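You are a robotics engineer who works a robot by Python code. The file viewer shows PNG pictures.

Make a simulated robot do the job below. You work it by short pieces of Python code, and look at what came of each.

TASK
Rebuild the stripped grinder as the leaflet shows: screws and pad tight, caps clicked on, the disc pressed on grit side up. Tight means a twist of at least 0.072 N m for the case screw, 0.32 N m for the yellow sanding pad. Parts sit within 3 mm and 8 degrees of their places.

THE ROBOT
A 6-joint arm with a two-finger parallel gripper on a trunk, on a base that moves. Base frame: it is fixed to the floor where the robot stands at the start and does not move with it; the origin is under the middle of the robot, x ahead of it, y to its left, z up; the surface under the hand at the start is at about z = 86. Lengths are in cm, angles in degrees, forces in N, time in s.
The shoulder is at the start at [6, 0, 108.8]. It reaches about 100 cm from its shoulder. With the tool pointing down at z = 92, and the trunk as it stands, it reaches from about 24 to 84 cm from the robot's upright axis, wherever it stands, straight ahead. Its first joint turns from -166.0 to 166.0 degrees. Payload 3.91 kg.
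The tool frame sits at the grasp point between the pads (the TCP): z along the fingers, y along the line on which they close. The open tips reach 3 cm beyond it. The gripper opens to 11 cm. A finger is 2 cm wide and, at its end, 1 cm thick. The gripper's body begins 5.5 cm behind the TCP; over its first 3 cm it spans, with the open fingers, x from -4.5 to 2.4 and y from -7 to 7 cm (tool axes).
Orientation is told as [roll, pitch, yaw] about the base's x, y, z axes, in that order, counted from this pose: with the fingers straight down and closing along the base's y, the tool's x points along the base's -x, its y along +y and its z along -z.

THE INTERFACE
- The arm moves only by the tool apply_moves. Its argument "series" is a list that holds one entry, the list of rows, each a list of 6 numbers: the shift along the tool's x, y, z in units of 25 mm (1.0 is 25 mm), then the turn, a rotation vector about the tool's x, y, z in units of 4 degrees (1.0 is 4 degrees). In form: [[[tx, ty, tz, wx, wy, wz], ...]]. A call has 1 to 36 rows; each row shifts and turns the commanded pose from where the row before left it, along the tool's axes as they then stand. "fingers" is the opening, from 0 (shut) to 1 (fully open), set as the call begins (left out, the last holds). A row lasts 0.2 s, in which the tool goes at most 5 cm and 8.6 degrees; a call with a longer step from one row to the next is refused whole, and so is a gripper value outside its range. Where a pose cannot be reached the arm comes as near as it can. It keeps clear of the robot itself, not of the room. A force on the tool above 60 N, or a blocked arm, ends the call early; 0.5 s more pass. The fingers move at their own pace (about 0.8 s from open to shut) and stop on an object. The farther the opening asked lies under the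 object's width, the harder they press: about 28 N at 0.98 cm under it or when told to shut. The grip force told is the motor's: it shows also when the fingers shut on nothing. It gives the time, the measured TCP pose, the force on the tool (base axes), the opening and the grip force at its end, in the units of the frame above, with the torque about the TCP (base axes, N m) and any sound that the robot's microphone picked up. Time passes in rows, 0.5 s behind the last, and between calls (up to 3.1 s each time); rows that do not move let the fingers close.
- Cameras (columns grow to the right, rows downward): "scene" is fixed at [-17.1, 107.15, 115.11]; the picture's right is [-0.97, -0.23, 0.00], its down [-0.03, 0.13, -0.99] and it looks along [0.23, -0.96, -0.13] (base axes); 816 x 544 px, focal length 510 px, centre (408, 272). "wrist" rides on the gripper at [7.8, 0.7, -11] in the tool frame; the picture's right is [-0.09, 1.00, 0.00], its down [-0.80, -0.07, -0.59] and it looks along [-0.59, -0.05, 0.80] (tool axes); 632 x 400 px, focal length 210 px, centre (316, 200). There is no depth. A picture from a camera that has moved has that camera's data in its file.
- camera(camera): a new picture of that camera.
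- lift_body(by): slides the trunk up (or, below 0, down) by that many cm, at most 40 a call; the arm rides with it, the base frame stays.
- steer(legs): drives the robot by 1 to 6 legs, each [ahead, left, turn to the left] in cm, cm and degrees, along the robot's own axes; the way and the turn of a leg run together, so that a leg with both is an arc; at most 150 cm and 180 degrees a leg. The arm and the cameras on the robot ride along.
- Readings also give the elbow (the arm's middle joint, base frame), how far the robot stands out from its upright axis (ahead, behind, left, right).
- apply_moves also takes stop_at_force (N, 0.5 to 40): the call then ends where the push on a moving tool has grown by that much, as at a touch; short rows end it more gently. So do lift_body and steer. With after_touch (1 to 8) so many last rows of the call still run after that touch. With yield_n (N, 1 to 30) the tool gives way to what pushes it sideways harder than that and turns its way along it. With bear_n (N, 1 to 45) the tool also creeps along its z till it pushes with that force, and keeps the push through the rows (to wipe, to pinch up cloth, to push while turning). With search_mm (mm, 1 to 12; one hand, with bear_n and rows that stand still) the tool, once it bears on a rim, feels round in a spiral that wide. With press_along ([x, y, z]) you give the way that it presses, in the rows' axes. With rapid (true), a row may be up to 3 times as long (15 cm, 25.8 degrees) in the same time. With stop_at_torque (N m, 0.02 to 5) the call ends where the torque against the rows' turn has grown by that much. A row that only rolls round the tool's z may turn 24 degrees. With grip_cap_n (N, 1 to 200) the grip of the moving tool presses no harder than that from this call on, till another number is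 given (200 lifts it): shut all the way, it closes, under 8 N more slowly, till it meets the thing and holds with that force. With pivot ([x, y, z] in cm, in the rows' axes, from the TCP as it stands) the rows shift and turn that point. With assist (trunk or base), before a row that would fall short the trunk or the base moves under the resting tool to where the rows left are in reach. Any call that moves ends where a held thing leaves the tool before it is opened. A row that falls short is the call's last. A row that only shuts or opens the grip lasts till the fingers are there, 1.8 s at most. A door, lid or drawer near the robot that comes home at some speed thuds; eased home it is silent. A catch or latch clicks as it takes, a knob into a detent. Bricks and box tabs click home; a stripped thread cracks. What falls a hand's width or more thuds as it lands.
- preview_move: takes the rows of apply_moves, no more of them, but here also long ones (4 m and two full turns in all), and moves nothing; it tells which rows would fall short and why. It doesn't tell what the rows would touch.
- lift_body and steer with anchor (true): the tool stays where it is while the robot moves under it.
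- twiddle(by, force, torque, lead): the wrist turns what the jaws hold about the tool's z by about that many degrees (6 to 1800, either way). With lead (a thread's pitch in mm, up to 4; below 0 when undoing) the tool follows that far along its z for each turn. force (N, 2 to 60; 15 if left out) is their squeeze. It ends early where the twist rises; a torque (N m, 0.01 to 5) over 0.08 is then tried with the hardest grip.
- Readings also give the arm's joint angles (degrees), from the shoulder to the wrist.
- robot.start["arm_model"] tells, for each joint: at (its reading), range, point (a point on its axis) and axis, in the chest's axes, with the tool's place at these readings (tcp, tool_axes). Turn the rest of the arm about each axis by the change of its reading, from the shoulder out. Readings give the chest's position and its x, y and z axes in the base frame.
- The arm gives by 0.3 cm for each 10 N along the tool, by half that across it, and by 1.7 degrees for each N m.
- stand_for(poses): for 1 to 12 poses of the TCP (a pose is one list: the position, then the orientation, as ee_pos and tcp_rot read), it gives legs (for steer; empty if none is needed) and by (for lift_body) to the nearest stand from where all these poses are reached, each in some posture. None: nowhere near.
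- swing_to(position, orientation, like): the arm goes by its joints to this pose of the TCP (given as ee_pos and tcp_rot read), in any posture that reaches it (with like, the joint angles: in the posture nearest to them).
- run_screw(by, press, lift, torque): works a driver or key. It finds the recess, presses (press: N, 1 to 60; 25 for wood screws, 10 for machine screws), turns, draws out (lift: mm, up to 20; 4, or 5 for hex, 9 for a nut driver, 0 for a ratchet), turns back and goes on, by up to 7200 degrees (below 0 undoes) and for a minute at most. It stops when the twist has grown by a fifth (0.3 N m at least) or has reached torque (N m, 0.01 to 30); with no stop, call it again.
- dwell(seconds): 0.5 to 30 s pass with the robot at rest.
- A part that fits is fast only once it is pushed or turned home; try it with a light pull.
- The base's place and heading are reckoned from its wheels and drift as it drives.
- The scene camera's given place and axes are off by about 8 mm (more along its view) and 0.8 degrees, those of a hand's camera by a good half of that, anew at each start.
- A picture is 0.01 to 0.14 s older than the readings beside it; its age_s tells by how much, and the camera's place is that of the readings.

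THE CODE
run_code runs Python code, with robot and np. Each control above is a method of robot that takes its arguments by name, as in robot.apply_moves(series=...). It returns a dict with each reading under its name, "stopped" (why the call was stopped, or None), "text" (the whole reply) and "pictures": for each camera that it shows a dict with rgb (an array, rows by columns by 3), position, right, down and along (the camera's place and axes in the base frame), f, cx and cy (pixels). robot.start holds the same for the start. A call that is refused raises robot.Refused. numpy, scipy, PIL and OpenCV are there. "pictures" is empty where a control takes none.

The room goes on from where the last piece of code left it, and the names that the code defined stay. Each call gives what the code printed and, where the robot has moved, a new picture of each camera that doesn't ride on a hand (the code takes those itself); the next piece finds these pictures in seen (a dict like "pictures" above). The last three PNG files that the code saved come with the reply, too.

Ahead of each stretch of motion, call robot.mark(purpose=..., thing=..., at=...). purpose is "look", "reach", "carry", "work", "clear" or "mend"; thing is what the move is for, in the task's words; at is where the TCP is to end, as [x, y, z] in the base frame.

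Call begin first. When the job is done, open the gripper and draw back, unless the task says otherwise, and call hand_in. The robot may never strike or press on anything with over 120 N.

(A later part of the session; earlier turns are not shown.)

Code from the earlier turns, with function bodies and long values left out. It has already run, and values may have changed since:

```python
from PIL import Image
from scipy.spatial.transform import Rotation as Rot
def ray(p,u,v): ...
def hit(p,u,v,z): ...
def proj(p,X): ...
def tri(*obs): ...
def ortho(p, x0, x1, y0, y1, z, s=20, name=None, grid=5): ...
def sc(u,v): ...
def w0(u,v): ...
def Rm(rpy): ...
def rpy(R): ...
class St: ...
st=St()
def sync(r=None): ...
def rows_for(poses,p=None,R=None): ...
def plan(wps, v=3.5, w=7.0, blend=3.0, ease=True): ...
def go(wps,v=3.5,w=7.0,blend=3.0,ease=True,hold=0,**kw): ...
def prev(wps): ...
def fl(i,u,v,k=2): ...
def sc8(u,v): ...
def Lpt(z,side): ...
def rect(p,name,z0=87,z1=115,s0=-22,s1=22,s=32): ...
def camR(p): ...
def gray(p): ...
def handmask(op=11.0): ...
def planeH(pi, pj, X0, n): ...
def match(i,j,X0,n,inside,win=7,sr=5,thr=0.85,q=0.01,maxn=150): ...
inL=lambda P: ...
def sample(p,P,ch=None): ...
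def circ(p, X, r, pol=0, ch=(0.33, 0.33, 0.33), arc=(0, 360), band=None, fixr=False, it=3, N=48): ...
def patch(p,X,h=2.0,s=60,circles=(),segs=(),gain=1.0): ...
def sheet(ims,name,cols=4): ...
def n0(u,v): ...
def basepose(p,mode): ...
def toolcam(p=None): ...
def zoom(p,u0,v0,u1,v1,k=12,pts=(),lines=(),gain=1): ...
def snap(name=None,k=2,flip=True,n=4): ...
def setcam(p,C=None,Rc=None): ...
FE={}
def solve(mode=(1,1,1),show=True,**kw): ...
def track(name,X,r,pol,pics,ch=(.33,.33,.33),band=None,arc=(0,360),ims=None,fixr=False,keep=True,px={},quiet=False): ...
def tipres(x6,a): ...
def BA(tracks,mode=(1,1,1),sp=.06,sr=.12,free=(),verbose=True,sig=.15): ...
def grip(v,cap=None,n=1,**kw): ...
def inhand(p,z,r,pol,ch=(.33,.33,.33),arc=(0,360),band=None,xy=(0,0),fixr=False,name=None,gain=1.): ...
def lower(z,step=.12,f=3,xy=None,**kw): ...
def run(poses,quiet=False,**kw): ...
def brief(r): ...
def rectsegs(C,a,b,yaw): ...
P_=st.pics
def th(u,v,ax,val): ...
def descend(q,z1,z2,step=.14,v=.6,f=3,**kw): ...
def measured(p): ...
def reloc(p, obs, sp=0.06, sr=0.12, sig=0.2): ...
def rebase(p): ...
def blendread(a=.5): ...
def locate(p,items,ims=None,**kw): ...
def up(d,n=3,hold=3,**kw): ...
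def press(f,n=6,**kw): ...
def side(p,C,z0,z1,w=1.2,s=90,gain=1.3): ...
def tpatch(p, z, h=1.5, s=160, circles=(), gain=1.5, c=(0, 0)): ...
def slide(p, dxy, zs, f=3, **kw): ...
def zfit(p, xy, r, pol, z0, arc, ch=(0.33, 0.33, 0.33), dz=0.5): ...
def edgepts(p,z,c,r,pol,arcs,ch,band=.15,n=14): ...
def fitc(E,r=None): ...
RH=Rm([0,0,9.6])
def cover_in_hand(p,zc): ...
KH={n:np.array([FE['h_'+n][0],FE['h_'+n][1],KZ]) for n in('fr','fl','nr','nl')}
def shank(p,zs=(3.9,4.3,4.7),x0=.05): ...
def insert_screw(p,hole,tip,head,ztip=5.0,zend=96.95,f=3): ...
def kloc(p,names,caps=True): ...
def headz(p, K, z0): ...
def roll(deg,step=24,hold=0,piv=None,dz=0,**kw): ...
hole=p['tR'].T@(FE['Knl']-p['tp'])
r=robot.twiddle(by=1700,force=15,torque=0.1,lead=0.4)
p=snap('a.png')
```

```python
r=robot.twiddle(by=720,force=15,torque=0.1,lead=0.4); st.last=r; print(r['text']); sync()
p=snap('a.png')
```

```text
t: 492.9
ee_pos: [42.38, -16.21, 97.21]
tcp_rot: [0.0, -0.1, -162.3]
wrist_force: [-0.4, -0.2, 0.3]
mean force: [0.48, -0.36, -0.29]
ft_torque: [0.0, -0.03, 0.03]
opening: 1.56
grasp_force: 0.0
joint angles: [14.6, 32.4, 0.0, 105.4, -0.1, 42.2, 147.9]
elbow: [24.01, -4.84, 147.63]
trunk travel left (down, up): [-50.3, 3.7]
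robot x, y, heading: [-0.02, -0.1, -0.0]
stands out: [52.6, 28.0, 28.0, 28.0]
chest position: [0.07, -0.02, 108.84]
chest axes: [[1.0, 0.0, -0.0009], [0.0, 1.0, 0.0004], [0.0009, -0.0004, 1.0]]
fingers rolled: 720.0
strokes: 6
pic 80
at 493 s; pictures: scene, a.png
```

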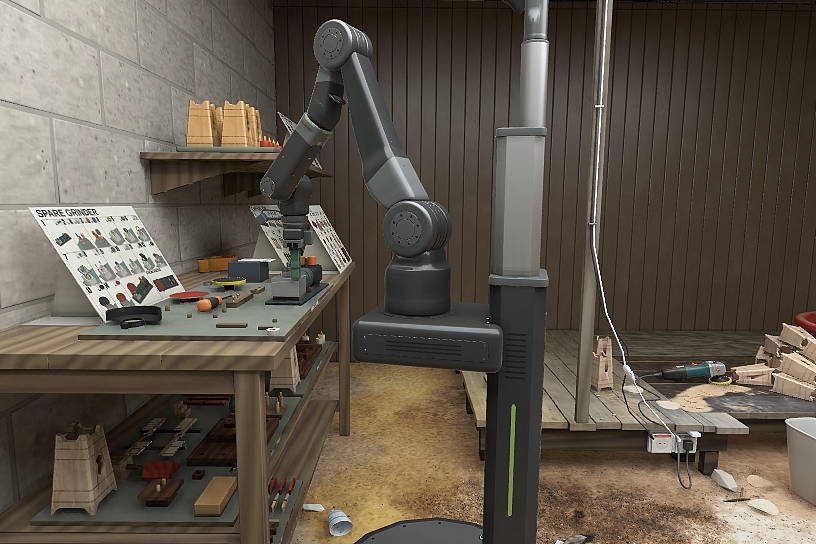

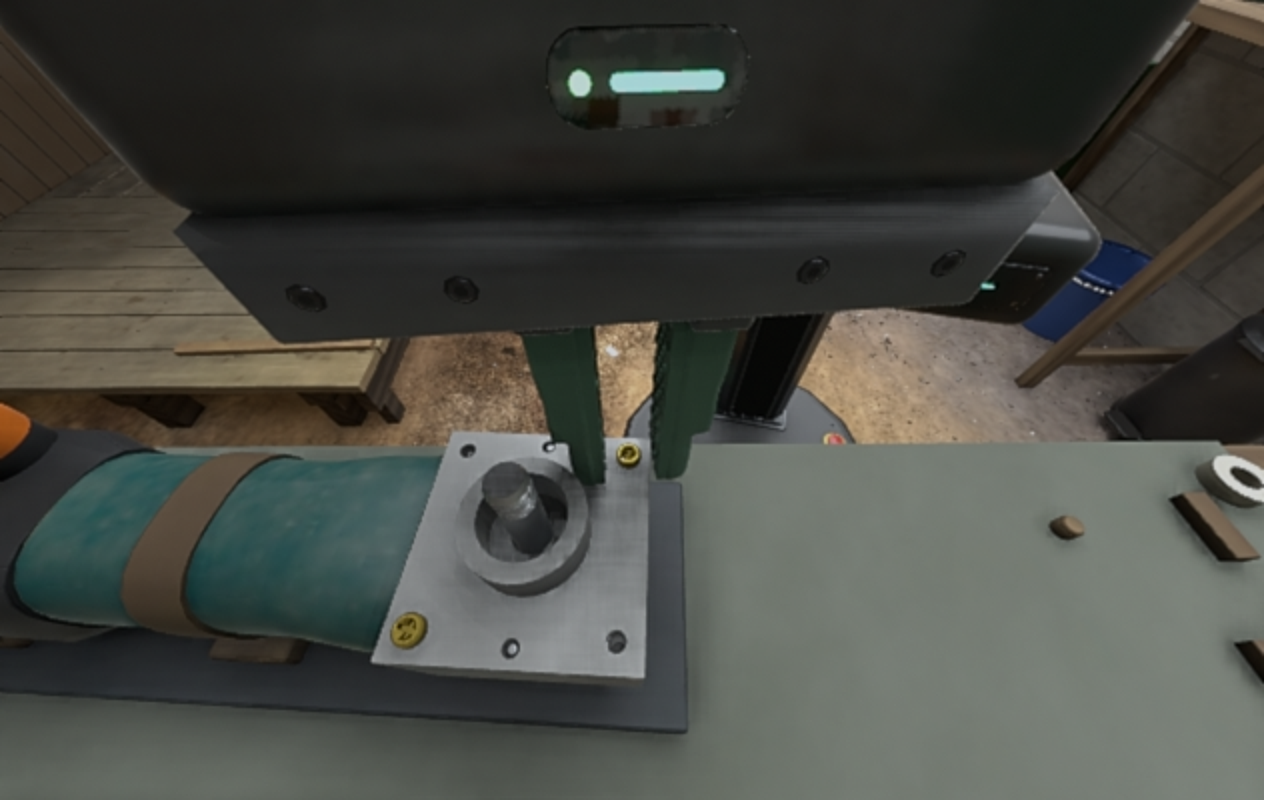

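```python
kloc(p,('fl','nr'),caps=False)
for n in('nl','fr'): 
    K=KH[n]; headz(p,K,94.25)
    print(p['tR'].T@(K-p['tp']))
sheet([patch(q,np.r_[KH[n][:2],94.21],h=1.2,s=150,circles=[(np.r_[KH[n][:2],94.21],.425),(KH[n],.425)],gain=1.) for n in('nl','fr') for q in (P_[79],P_[80])],'a.png',cols=4)
```

```text
Kfl [-0.041 -0.066  0.   ] 0.285 0.005
  Knr [-0.041 -0.114  0.   ] 0.279 0.005
reloc [ 42.423 -16.165  97.127] [  -0.036   -0.08  -162.333] shift [ 0.022  0.073 -0.033  0.025 -0.001 -0.02 ] res [ 0.2 -0.4 -0.7 -0. ]
head top [ 42.369 -16.201  94.282] r 0.26
[-0.063  0.088  3.267]
head top [ 49.044 -21.009  94.128] r 0.274
[4.867 6.636 3.256]
at 493 s; pictures: a.png
```

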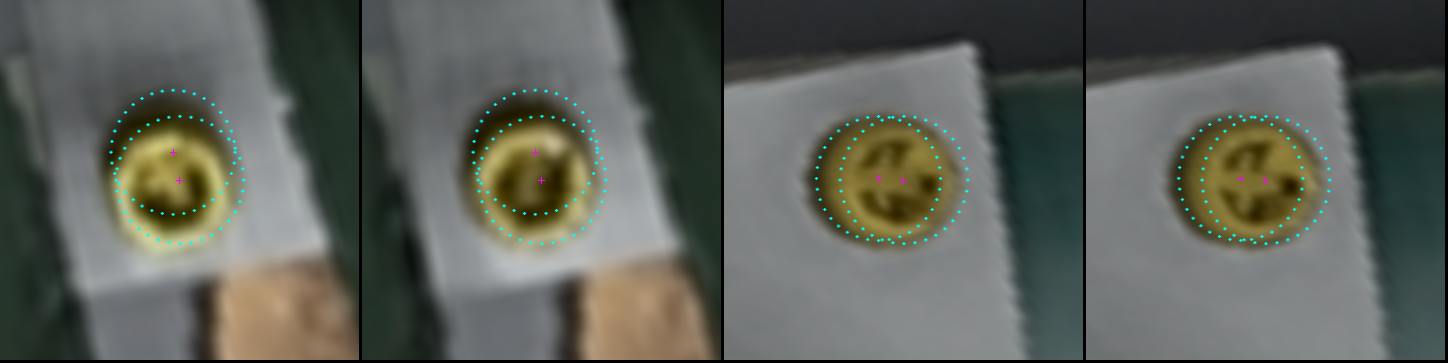

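```python
rebase(p)
tgt=np.array([42.375,-16.21,96.95])
go([(tgt,st.R@Rot.from_rotvec([0,0,-np.radians(172)]).as_matrix())],v=2,w=8.5) if False else None
# roll back with the small shift spread over the rows
n=8; ps=[]
for i in range(1,n+1):
    ps.append((st.p+(tgt-st.p)*i/n, st.R@Rot.from_rotvec([0,0,-np.radians(172)*i/n]).as_matrix()))
print(np.round(rows_for(ps),3))
```

```text
[[-0.003  0.001  0.009  0.    -0.    -5.375]
 [-0.003  0.     0.009  0.     0.    -5.375]
 [-0.003 -0.001  0.009  0.     0.    -5.375]
 [-0.003 -0.002  0.009  0.     0.    -5.375]
 [-0.002 -0.003  0.009  0.     0.    -5.375]
 [-0.    -0.003  0.009 -0.     0.    -5.375]
 [ 0.001 -0.003  0.009 -0.     0.    -5.375]
 [ 0.002 -0.003  0.009 -0.     0.    -5.375]]
at 493 s; pictures: none, as the robot has not moved
```

```python
try:
    r=run(ps,fingers=.125)
except robot.Refused as e:
    print(e)
    r=run([(st.p,R_) for _,R_ in ps[:-1]]+[(st.p+(tgt-st.p)*.33*k,st.R@Rot.from_rotvec([0,0,-np.radians(150.5+7.1*k)]).as_matrix()) for k in(1,2,3)],fingers=.125)
p=snap('a.png'); kloc(p,('fl','nr')); headz(p,KH['nl'],94.25); print(p['tR'].T@(np.array([42.365,-16.2,93.86])-p['tp']))
```

```text
t=495.0 | ee_pos=[42.43, -16.27, 97.08] | tcp_rot=[0.3, 0.0, 9.8] | wrist_force=[0.2, -0.6, -1.0] | ft_torque=[0.04, 0.01, 0.02] | opening=1.36 | grasp_force=0.0
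    cmd [ 42.375 -16.21   96.95 ] [0.024 0.084 9.667]
pic 81
  Kfl [ 0.15  -0.013  0.   ] 0.263 0.005
  Knr [ 0.125 -0.062  0.   ] 0.285 0.005
reloc [ 42.328 -16.244  96.968] [0.207 0.022 9.773] shift [-0.075  0.034 -0.083  0.019  0.03  -0.012] res [-0.1 -0.4  0.4 -0.4]
head top [ 42.378 -16.2    94.128] r 0.266
[-0.045  0.026  3.108]
at 495 s; pictures: scene, a.png
```

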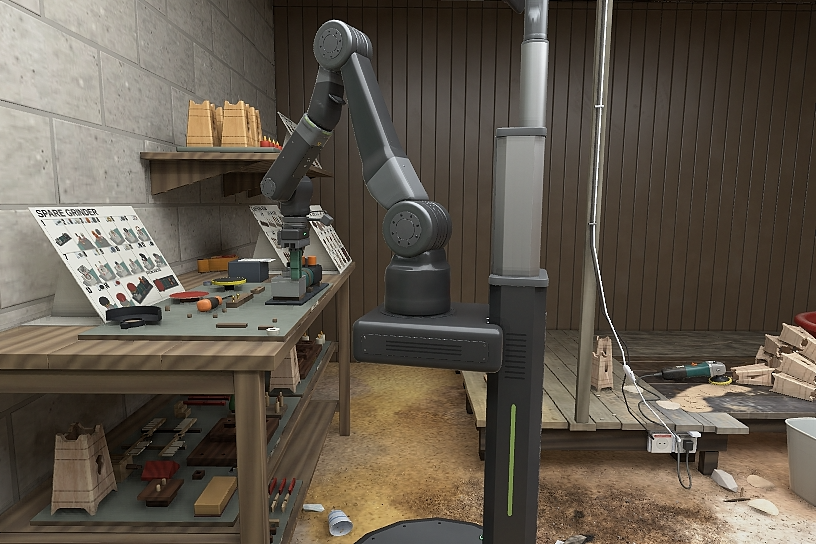

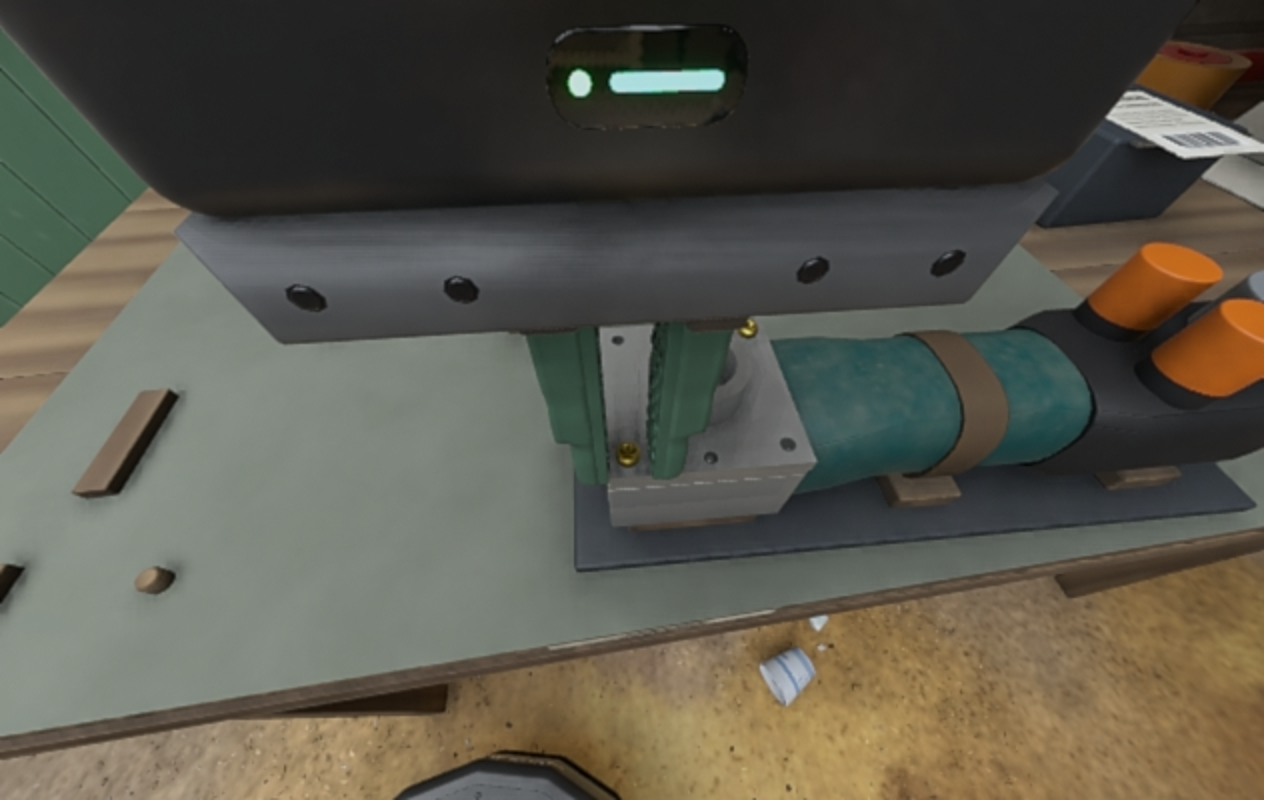

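```python
r=grip(0,cap=200)
r=roll(84,step=6,stop_at_torque=0.08)
p=snap(); Image.fromarray(tpatch(p,2.8,h=1.2,s=200,gain=1.3)).save('a.png')
```

```text
t=495.7 | ee_pos=[42.6, -16.17, 97.03] | tcp_rot=[0.3, 0.0, 9.8] | wrist_force=[1.3, 0.2, 1.7] | ft_torque=[0.01, -0.06, 0.0] | opening=0.8 | grasp_force=27.9
    mean force: [0.18, 0.24, 0.73]
t=498.1 | ee_pos=[42.56, -16.16, 97.05] | tcp_rot=[0.2, 0.2, -27.8] | wrist_force=[1.3, 0.9, 1.3] | ft_torque=[0.07, -0.05, -0.03] | opening=0.79 | grasp_force=28.5
    stopped in row 8: the torque grew by the amount asked; the commanded pose is now the measured one
pic 82
at 498 s; pictures: scene, a.png
```

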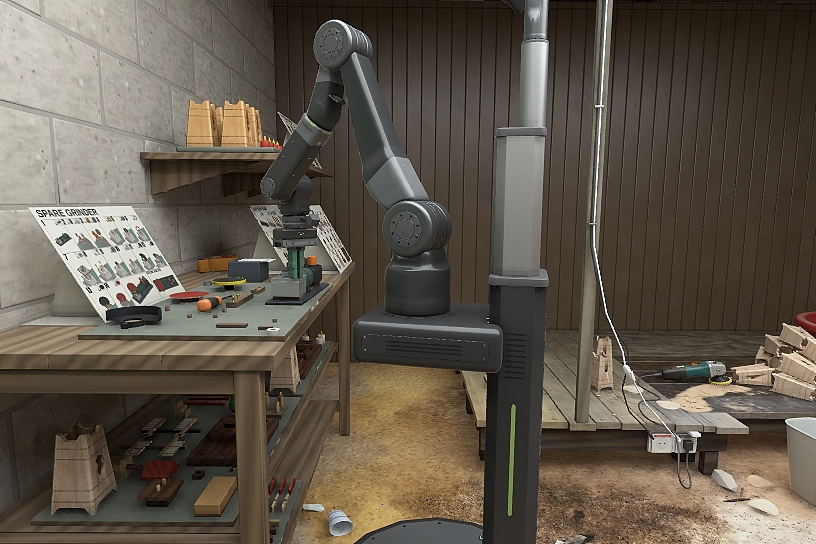

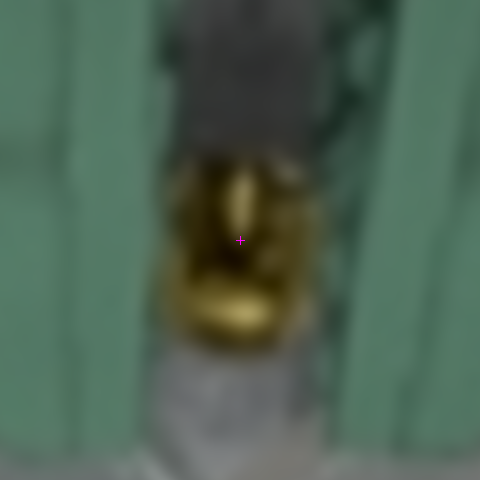

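```python
r=roll(60,step=6,stop_at_torque=0.09)
p=snap(); Image.fromarray(tpatch(p,2.8,h=1.2,s=200,gain=1.3)).save('a.png')
```

```text
t=498.9 | ee_pos=[42.57, -16.18, 97.06] | tcp_rot=[0.3, 0.4, -32.3] | wrist_force=[1.9, 2.1, -0.1] | ft_torque=[0.06, -0.03, 0.04] | opening=0.76 | grasp_force=27.7
    stopped in row 3: the torque grew by the amount asked; the commanded pose is now the measured one
pic 83
at 499 s; pictures: scene, a.png
```

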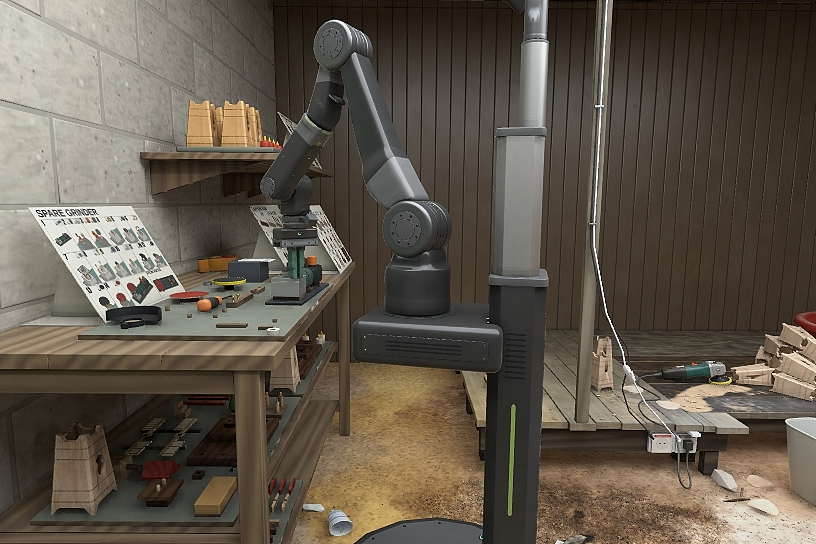

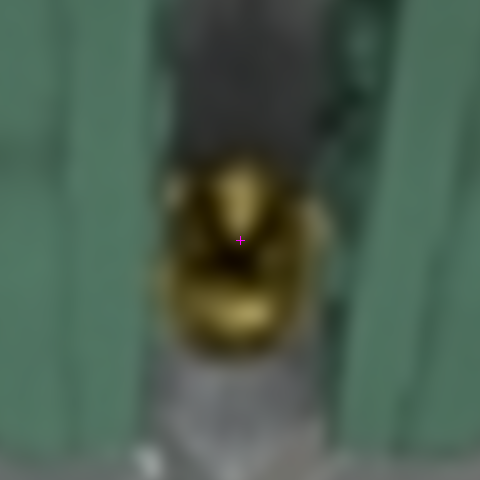

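```python
r=roll(60,step=6,stop_at_torque=0.105)
p=snap(); Image.fromarray(tpatch(p,2.8,h=1.2,s=200,gain=1.3)).save('a.png')
```

```text
t=502.0 | ee_pos=[42.59, -16.16, 97.06] | tcp_rot=[-0.4, 0.4, -92.0] | wrist_force=[1.3, -0.1, -0.7] | ft_torque=[0.01, -0.01, 0.03] | opening=0.78 | grasp_force=28.0
pic 84
at 502 s; pictures: scene, a.png
```

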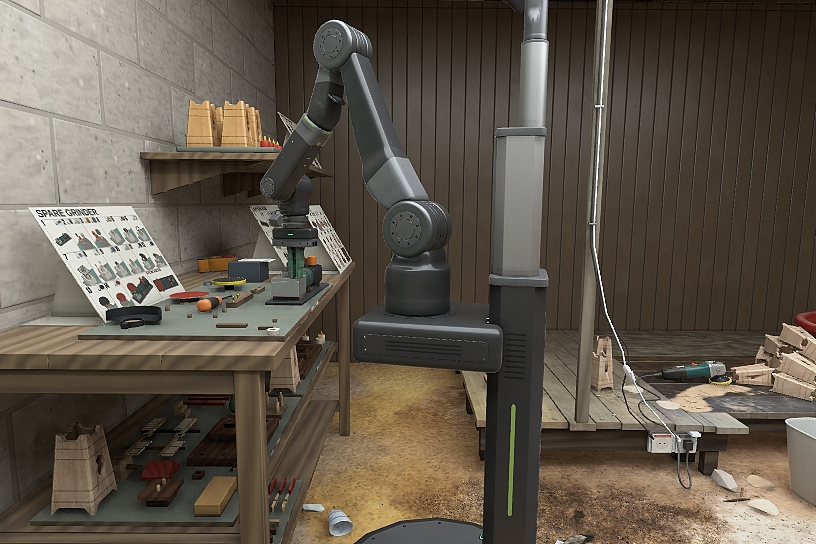

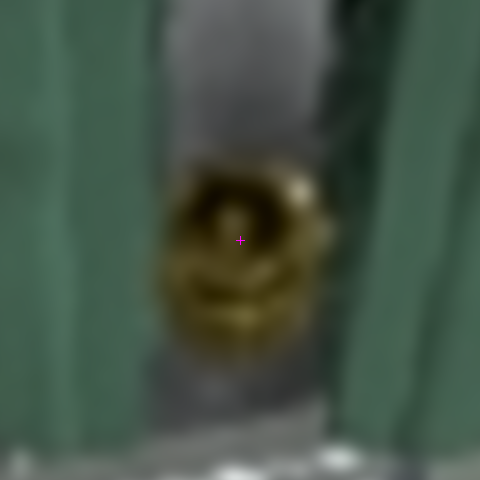

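```python
sync()
robot.mark(purpose='clear',thing='case screw',at=[st.p[0],st.p[1],100.5])
q=st.p.copy(); Rq=st.R.copy()
def rz(R,d): return R@Rot.from_rotvec([0,0,np.radians(d)]).as_matrix()
r=grip(.17)
ps=[(q+[0,0,z],rz(Rq,-a)) for z,a in ((.3,4),(.8,10),(1.4,16),(2.0,22),(2.6,28),(3.1,34),(3.5,40))]
r=run(ps,stop_at_torque=0.02)
```

```text
t=502.9 | ee_pos=[42.33, -16.22, 97.22] | tcp_rot=[-0.4, 0.4, -92.0] | wrist_force=[-0.5, -0.4, 0.1] | ft_torque=[0.02, -0.01, 0.0] | opening=1.9 | grasp_force=0.1
    mean force: [0.37, 0.9, 0.5]
t=504.7 | ee_pos=[42.26, -16.24, 100.57] | tcp_rot=[0.5, 0.5, -52.0] | wrist_force=[1.6, 0.6, 0.0] | ft_torque=[0.0, 0.0, 0.0] | opening=1.9 | grasp_force=0.1
    cmd [ 42.59 -16.16 100.56] [ -0.049   0.564 -51.999]
at 505 s; pictures: scene
```

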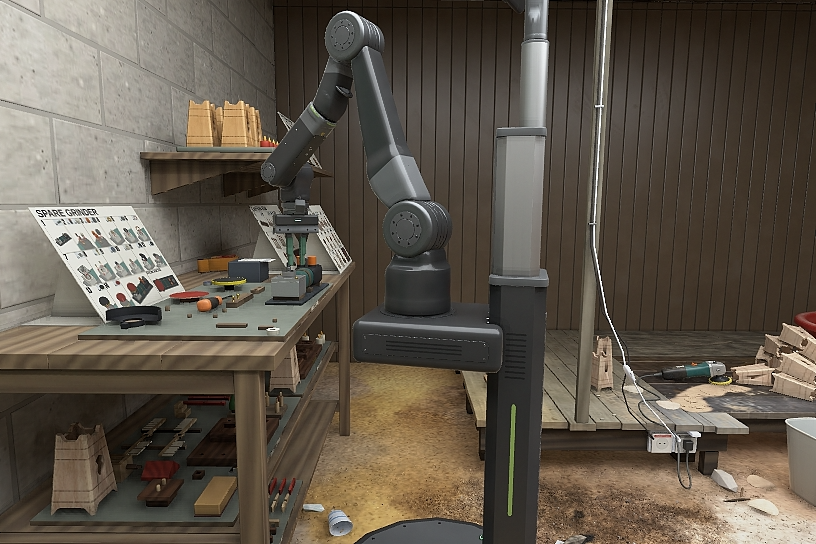

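```python
blendread(.7)
S=np.array([57.24,-12.0])
robot.mark(purpose='reach',thing='case screw',at=[S[0],S[1],92.32])
go([([50,-13.5,101],[0,0,-15]),([S[0],S[1],98],RH),([S[0],S[1],94.3],RH)],v=3,w=8,blend=2)
p=snap()
o=inhand(p,p['tp'][2]-89.72,.27,1,ch=(.5,.5,0),band=.12)
Image.fromarray(tpatch(p,p['tp'][2]-89.72,circles=[(o,.425)])).save('a.png')
```

```text
t=507.3 | ee_pos=[57.19, -12.12, 94.23] | tcp_rot=[-0.1, 0.1, 9.4] | wrist_force=[-0.1, -0.1, -0.5] | ft_torque=[0.02, 0.02, -0.01] | opening=1.9 | grasp_force=0.1
    cmd [ 57.24 -12.    94.3 ] [0.  0.  9.6]
pic 85
in hand [-0.015  0.021  4.52 ] r 0.36 res 0.014
at 507 s; pictures: scene, a.png
```

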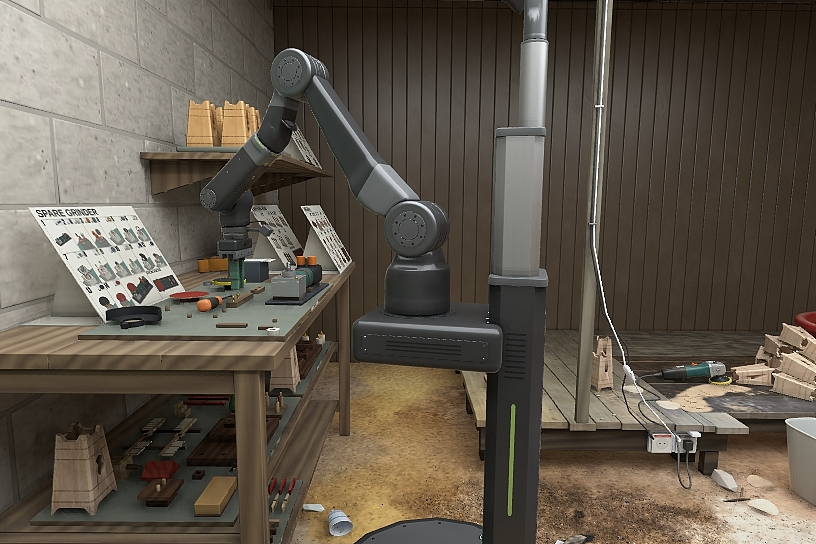

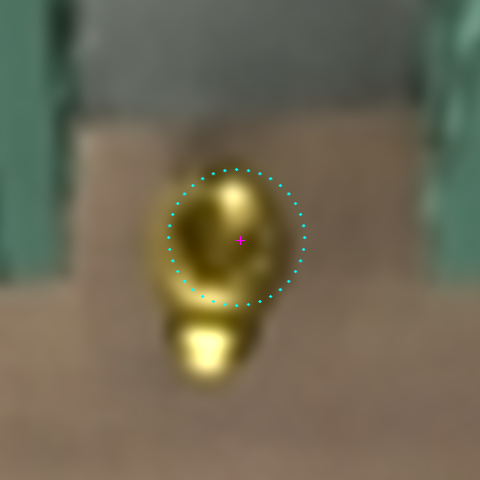

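```python
r=slide(p,(0.0,.125),[93.7,93.0,92.5,92.32,92.32],f=4)
r=grip(0)
H=KH['fl']+[-.02,.05,0]
robot.mark(purpose='carry',thing='case screw',at=[H[0],H[1],97.1])
q=st.p.copy()
go([([q[0],q[1],96.5],RH),([54,-13,100.8],RH),([H[0]+1,H[1]+.3,100.8],RH),([H[0],H[1],99.6],RH)],v=2.2,blend=1.5)
p=snap('b.png')
FE.update({'K'+n:KH[n]+[-.03,.03,0] for n in KH})
kloc(p,('nr',))
hole=p['tR'].T@(FE['Kfl']-p['tp']); print('hole',hole)
shank(p)
sheet([tpatch(p,2.6,circles=[(np.array([0,0,2.6]),.425)]),tpatch(p,5.0,circles=[(np.array([0,0,5.0]),.25)]),tpatch(p,hole[2],circles=[(hole,.277)])],'a.png',cols=3)
```

```text
t=508.5 | ee_pos=[57.37, -11.97, 92.33] | tcp_rot=[-0.1, 0.0, 9.3] | wrist_force=[-0.1, -0.3, 0.1] | ft_torque=[-0.02, 0.03, 0.01] | opening=1.9 | grasp_force=0.0
    cmd [ 57.177 -11.918  92.32 ] [-0.092  0.035  9.482]
t=509.3 | ee_pos=[57.27, -11.96, 92.21] | tcp_rot=[-0.1, 0.1, 9.3] | wrist_force=[0.4, 0.3, -0.6] | ft_torque=[0.0, -0.01, 0.04] | opening=0.79 | grasp_force=27.5
    mean force: [0.03, -0.05, 0.16]
t=511.6 | ee_pos=[48.16, -15.44, 99.62] | tcp_rot=[-0.1, 0.0, 9.3] | wrist_force=[-0.1, -0.1, 0.4] | ft_torque=[-0.03, 0.0, 0.0] | opening=0.79 | grasp_force=27.8
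    cmd [ 48.078 -15.246  99.6  ] [0.  0.  9.6]
pic 86
  Knr [-0.027 -0.056  0.   ] 0.283 0.005
reloc [ 48.168 -15.304  99.582] [-0.084 -0.001  9.391] shift [ 0.019  0.056 -0.017  0.028 -0.013 -0.009] res [0.4 0.1]
hole [0.093 0.062 5.722]
  shank y at z 3.9 0.011
  shank y at z 4.3 0.006
  shank y at z 4.7 0.009
at 512 s; pictures: scene, b.png, a.png
```

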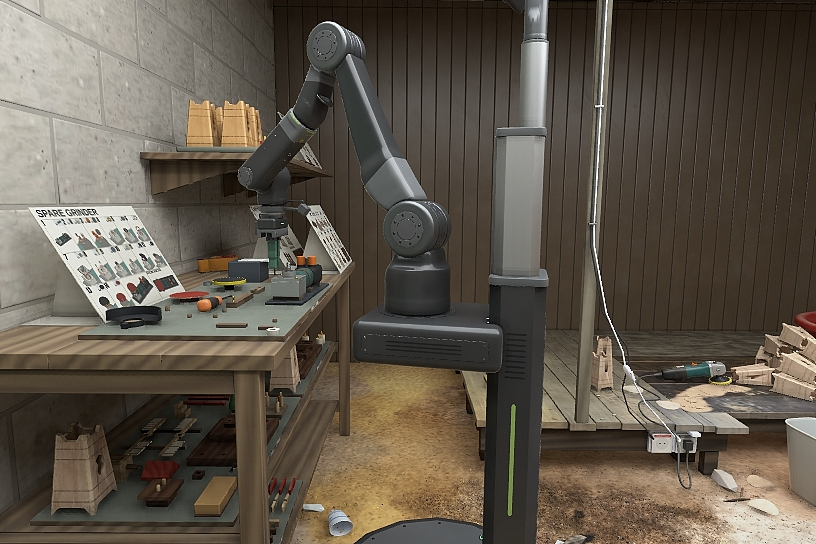

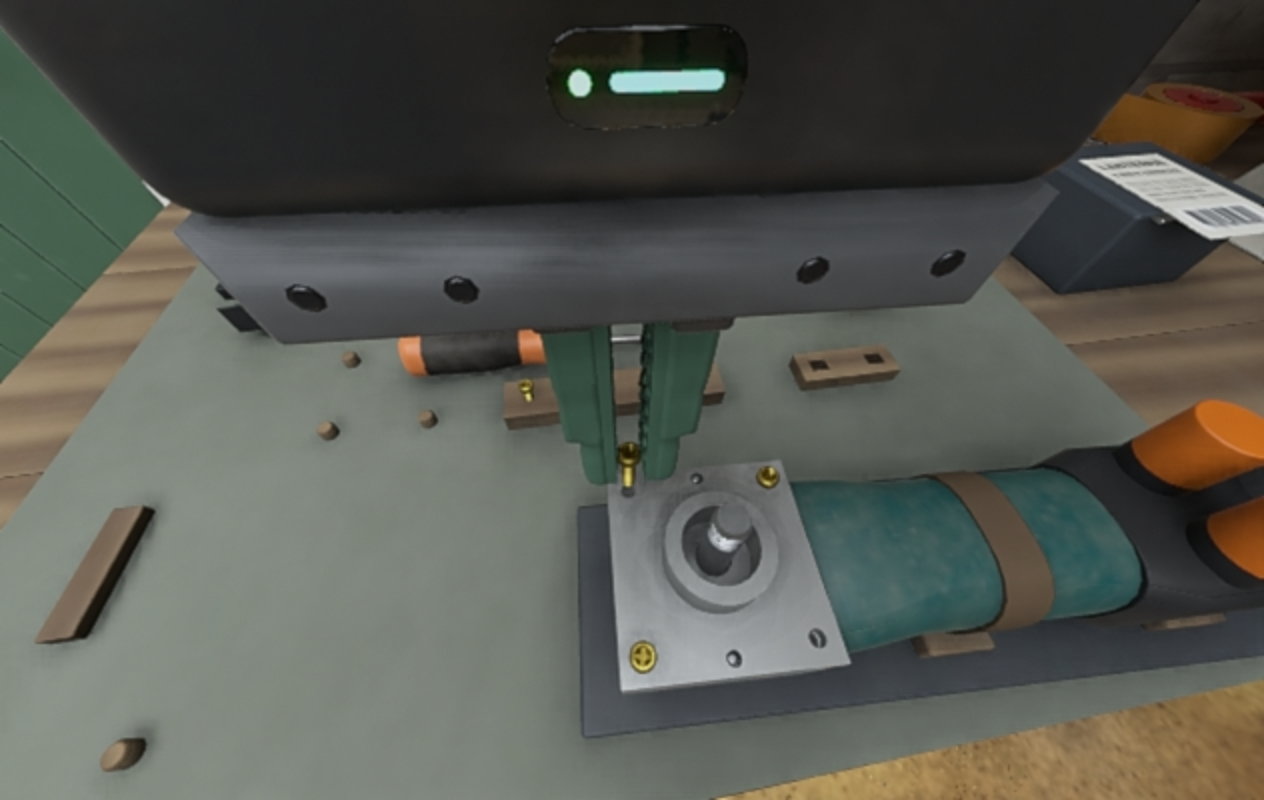

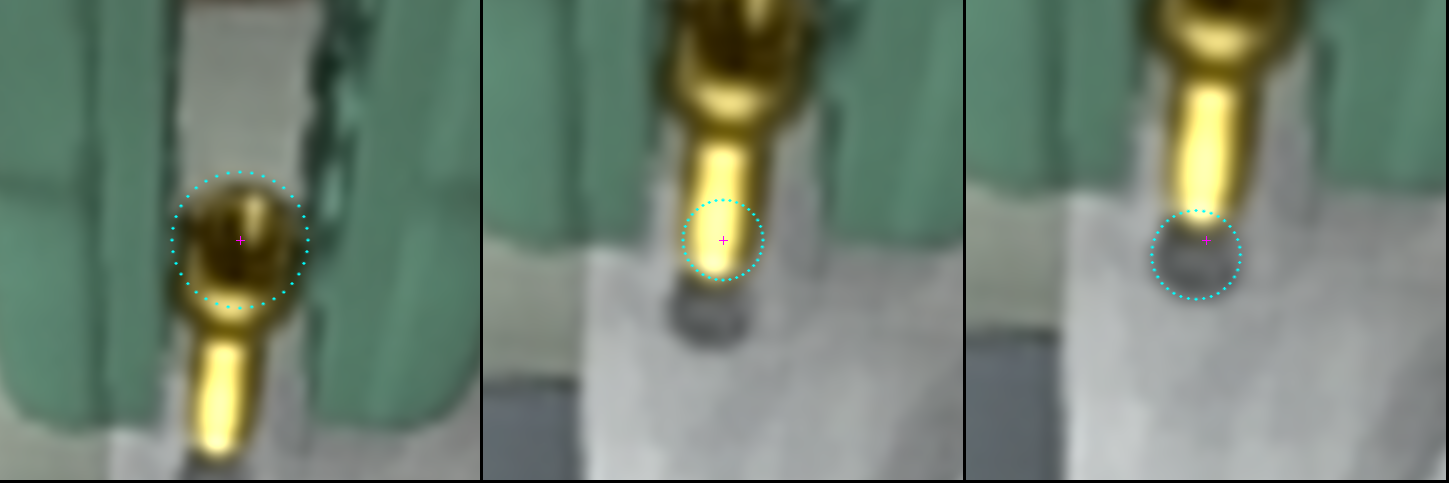

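```python
r=insert_screw(p,(.07,.06),(.05,.015),(.04,0.0),zend=97.05)
p=snap('a.png')
```

```text
t=516.0 | ee_pos=[48.21, -15.4, 97.1] | tcp_rot=[-0.2, 0.0, 9.3] | wrist_force=[1.5, -0.7, 0.4] | ft_torque=[-0.02, -0.03, -0.02] | opening=0.79 | grasp_force=27.9
    stopped in row 19: the force on the tool changed by as much as was asked; the commanded pose now lies on the row's line, as far along as the tool got
    cmd [ 48.129 -15.25   97.1  ] [-0.084 -0.001  9.391]
pic 87
at 516 s; pictures: scene, a.png
```

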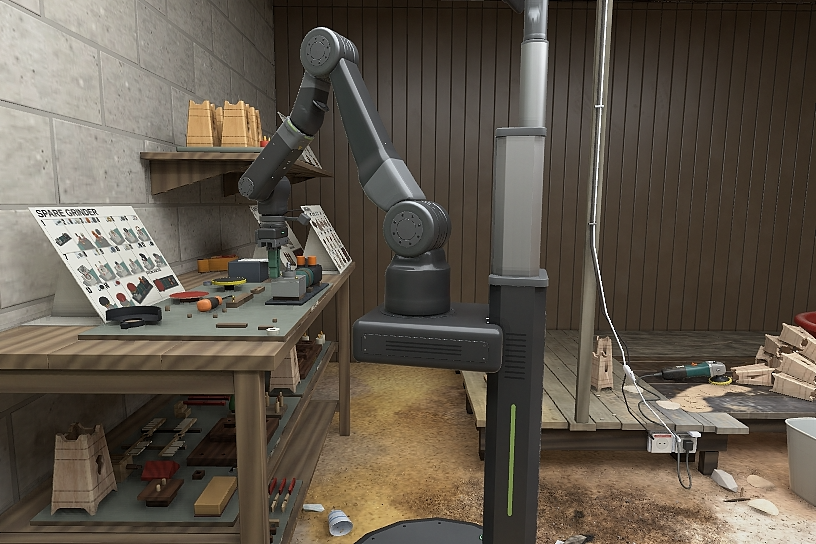

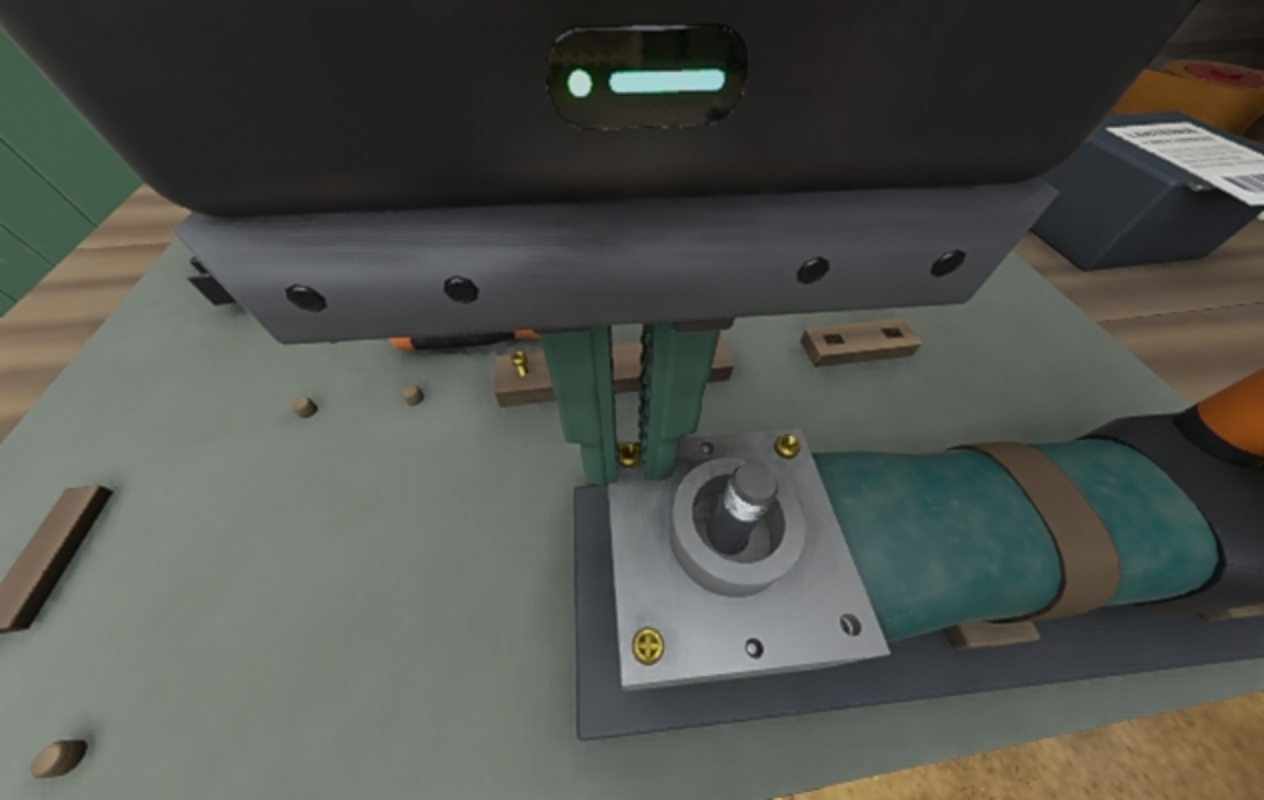

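```python
def rollrows(deg,dz=0,lead=True,step=24):
    n=int(np.ceil(abs(deg)/step+1.0)); w=np.ones(n); w[0]=w[-1]=.5; w=w/w.sum()
    while abs(deg)*w.max()>step: n+=1; w=np.ones(n); w[0]=w[-1]=.5; w=w/w.sum()
    return ([[0.]*6] if lead else [])+[[0,0,dz*a/2.5,0,0,deg*a/4] for a in w]
def j6(): 
    import re
    return float(re.search(r'joint angles: \[(.*?)\]',st.last['text']).group(1).split(',')[-1])
def stroke(to=160,dz=0,tq=.085,lead=True,step=24):
    r=robot.apply_moves(series=[rollrows(to-j6(),dz,lead,step)],fingers=0,stop_at_torque=tq); st.last=r; brief(r); return r
def back(to=-160,dz=0,op=.125):
    r=robot.apply_moves(series=[rollrows(to-j6(),dz)],fingers=op); st.last=r; brief(r); return r
robot.mark(purpose='work',thing='case screw',at=[48.1,-15.27,97.0])
print(j6())
r=stroke(dz=.06,lead=False)
if not r['stopped']:
    r=back(); r=stroke(dz=.03)
p=snap('a.png'); print(j6())
```

```text
-20.7
t=518.2 | ee_pos=[47.96, -15.25, 97.08] | tcp_rot=[0.0, -0.2, -171.4] | wrist_force=[-1.6, -1.6, 1.4] | ft_torque=[-0.01, 0.08, 0.0] | opening=0.78 | grasp_force=28.3
t=522.1 | ee_pos=[48.16, -15.32, 96.98] | tcp_rot=[0.3, 0.1, 148.9] | wrist_force=[0.1, 0.0, 0.5] | ft_torque=[0.03, 0.0, 0.02] | opening=1.38 | grasp_force=0.0
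t=526.1 | ee_pos=[48.18, -15.24, 97.14] | tcp_rot=[-0.1, -0.1, -171.1] | wrist_force=[0.2, 1.6, 0.0] | ft_torque=[0.04, 0.03, -0.03] | opening=0.78 | grasp_force=27.9
pic 88
159.6
at 526 s; pictures: scene, a.png
```

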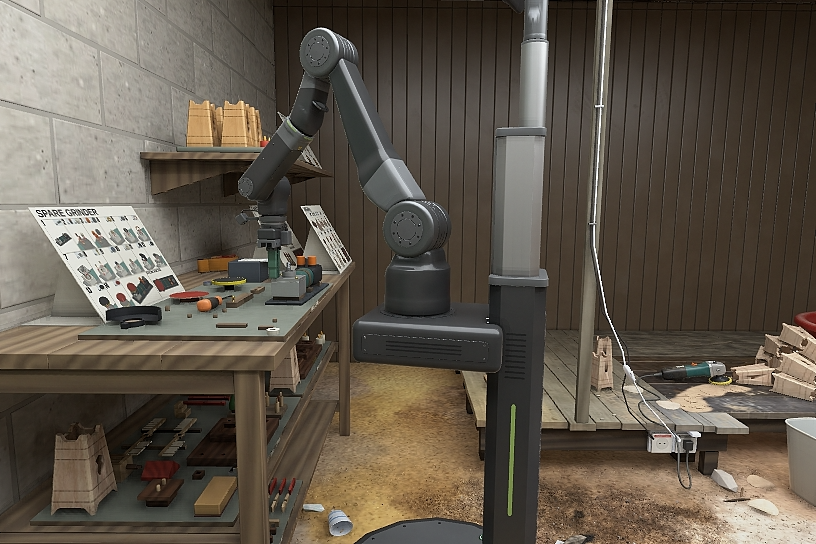

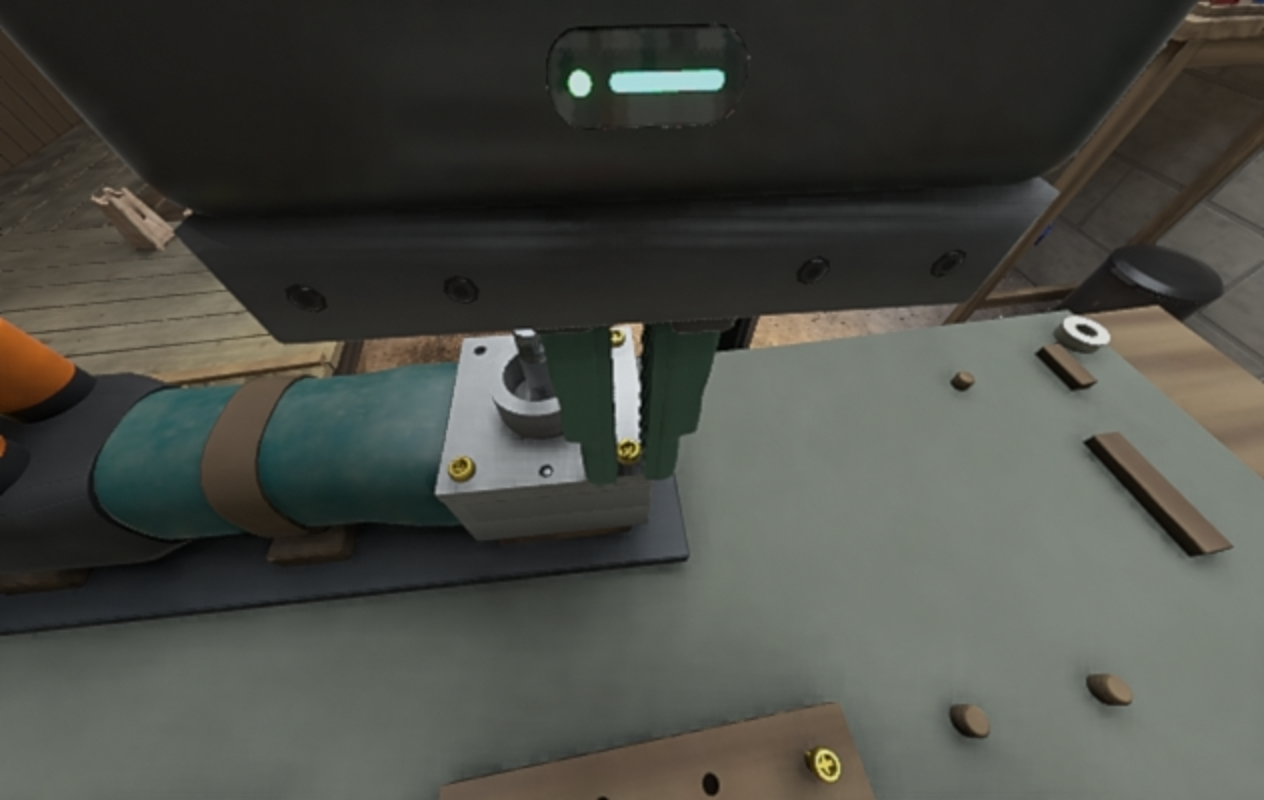

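```python
kloc(p,('nr',),caps=False); headz(p,KH['fl']+[-.02,.05,0],94.4)
tot=500
for k in range(4):
    r=back(); a=j6(); r=stroke(); tot+=j6()-a; print('total',tot)
    if r['stopped']: break
p=snap('a.png'); print(j6())
```

```text
Knr [-0.144 -0.078  0.   ] 0.25 0.006
reloc [ 48.183 -15.205  97.051] [  -0.037   -0.103 -171.289] shift [ 0.021  0.063 -0.053  0.036 -0.021 -0.009] res [-0.5 -0.4]
head top [ 48.077 -15.231  94.447] r 0.256
t=530.2 | ee_pos=[48.23, -15.35, 97.05] | tcp_rot=[0.1, -0.2, 148.6] | wrist_force=[0.1, 0.0, -0.2] | ft_torque=[0.0, 0.06, -0.01] | opening=1.38 | grasp_force=0.0
t=534.1 | ee_pos=[48.26, -15.34, 97.01] | tcp_rot=[0.1, -0.2, -171.7] | wrist_force=[1.0, -1.9, -0.3] | ft_torque=[-0.03, -0.08, 0.0] | opening=0.81 | grasp_force=27.8
total 820.6
t=538.1 | ee_pos=[48.18, -15.29, 97.14] | tcp_rot=[0.1, -0.2, 148.7] | wrist_force=[0.0, 0.2, -0.3] | ft_torque=[0.01, -0.01, -0.01] | opening=1.39 | grasp_force=0.2
t=542.1 | ee_pos=[48.15, -15.31, 97.06] | tcp_rot=[0.2, -0.1, -171.5] | wrist_force=[-0.4, -0.8, 1.3] | ft_torque=[-0.07, 0.01, 0.02] | opening=0.77 | grasp_force=28.1
total 1141.0
t=546.2 | ee_pos=[48.12, -15.35, 97.23] | tcp_rot=[0.0, -0.1, 149.3] | wrist_force=[-0.5, -0.3, 0.0] | ft_torque=[-0.01, 0.0, -0.01] | opening=1.38 | grasp_force=0.1
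t=550.2 | ee_pos=[48.27, -15.2, 97.08] | tcp_rot=[0.1, -0.1, -172.1] | wrist_force=[0.5, -0.9, 1.0] | ft_torque=[-0.03, -0.01, 0.06] | opening=0.75 | grasp_force=28.2
total 1462.7
t=554.0 | ee_pos=[48.27, -15.2, 97.1] | tcp_rot=[0.1, 0.0, 148.9] | wrist_force=[0.1, 1.5, 0.5] | ft_torque=[0.0, 0.01, 0.02] | opening=1.36 | grasp_force=0.1
t=559.8 | ee_pos=[48.25, -15.16, 97.12] | tcp_rot=[0.0, -0.2, -130.3] | wrist_force=[0.6, -0.5, -1.2] | ft_torque=[-0.03, -0.02, 0.06] | opening=0.7 | grasp_force=28.5
    stopped in row 15: the torque grew by the amount asked; the commanded pose is now the measured one
total 1742.0
pic 89
118.9
at 560 s; pictures: scene, a.png
```

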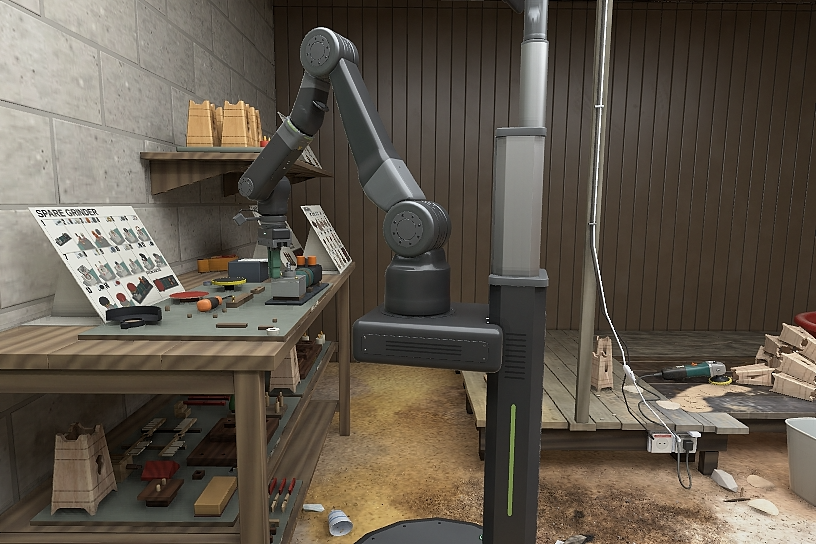

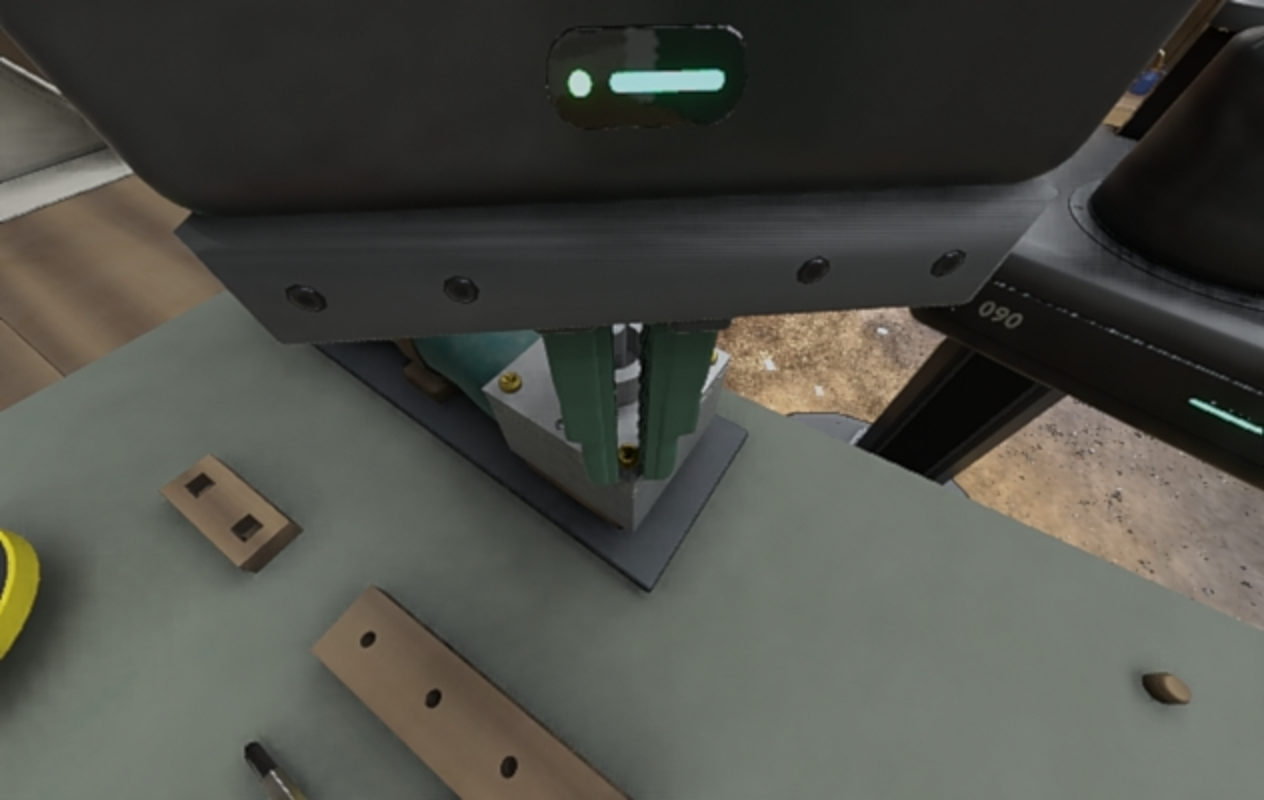

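```python
r=roll(30,step=6,stop_at_torque=0.10)
r=grip(.17)
p=snap()
sync()
sheet([patch(p,np.r_[KH[n][:2]+[-.02,.05],94.21],h=1.2,s=200,circles=[(np.r_[KH[n][:2]+[-.02,.05],94.21],.425),(KH[n]+[-.02,.05,0],.425)],gain=1.3) for n in('fl','fr')],'a.png',cols=2)
for n in('fl','fr'): headz(p,KH[n]+[-.02,.05,0],94.25)
```

```text
t=561.1 | ee_pos=[48.28, -15.19, 97.13] | tcp_rot=[-0.1, -0.2, -160.3] | wrist_force=[1.4, -1.6, -0.3] | ft_torque=[-0.05, -0.02, 0.05] | opening=0.73 | grasp_force=27.9
t=561.8 | ee_pos=[48.18, -15.22, 97.16] | tcp_rot=[-0.1, -0.2, -160.3] | wrist_force=[-0.1, -0.6, -0.2] | ft_torque=[0.0, 0.0, 0.02] | opening=1.85 | grasp_force=0.0
    mean force: [0.25, -0.49, -0.73]
pic 90
head top [ 48.103 -15.299  94.282] r 0.257
head top [ 49.008 -20.933  94.259] r 0.204
at 562 s; pictures: scene, a.png
```

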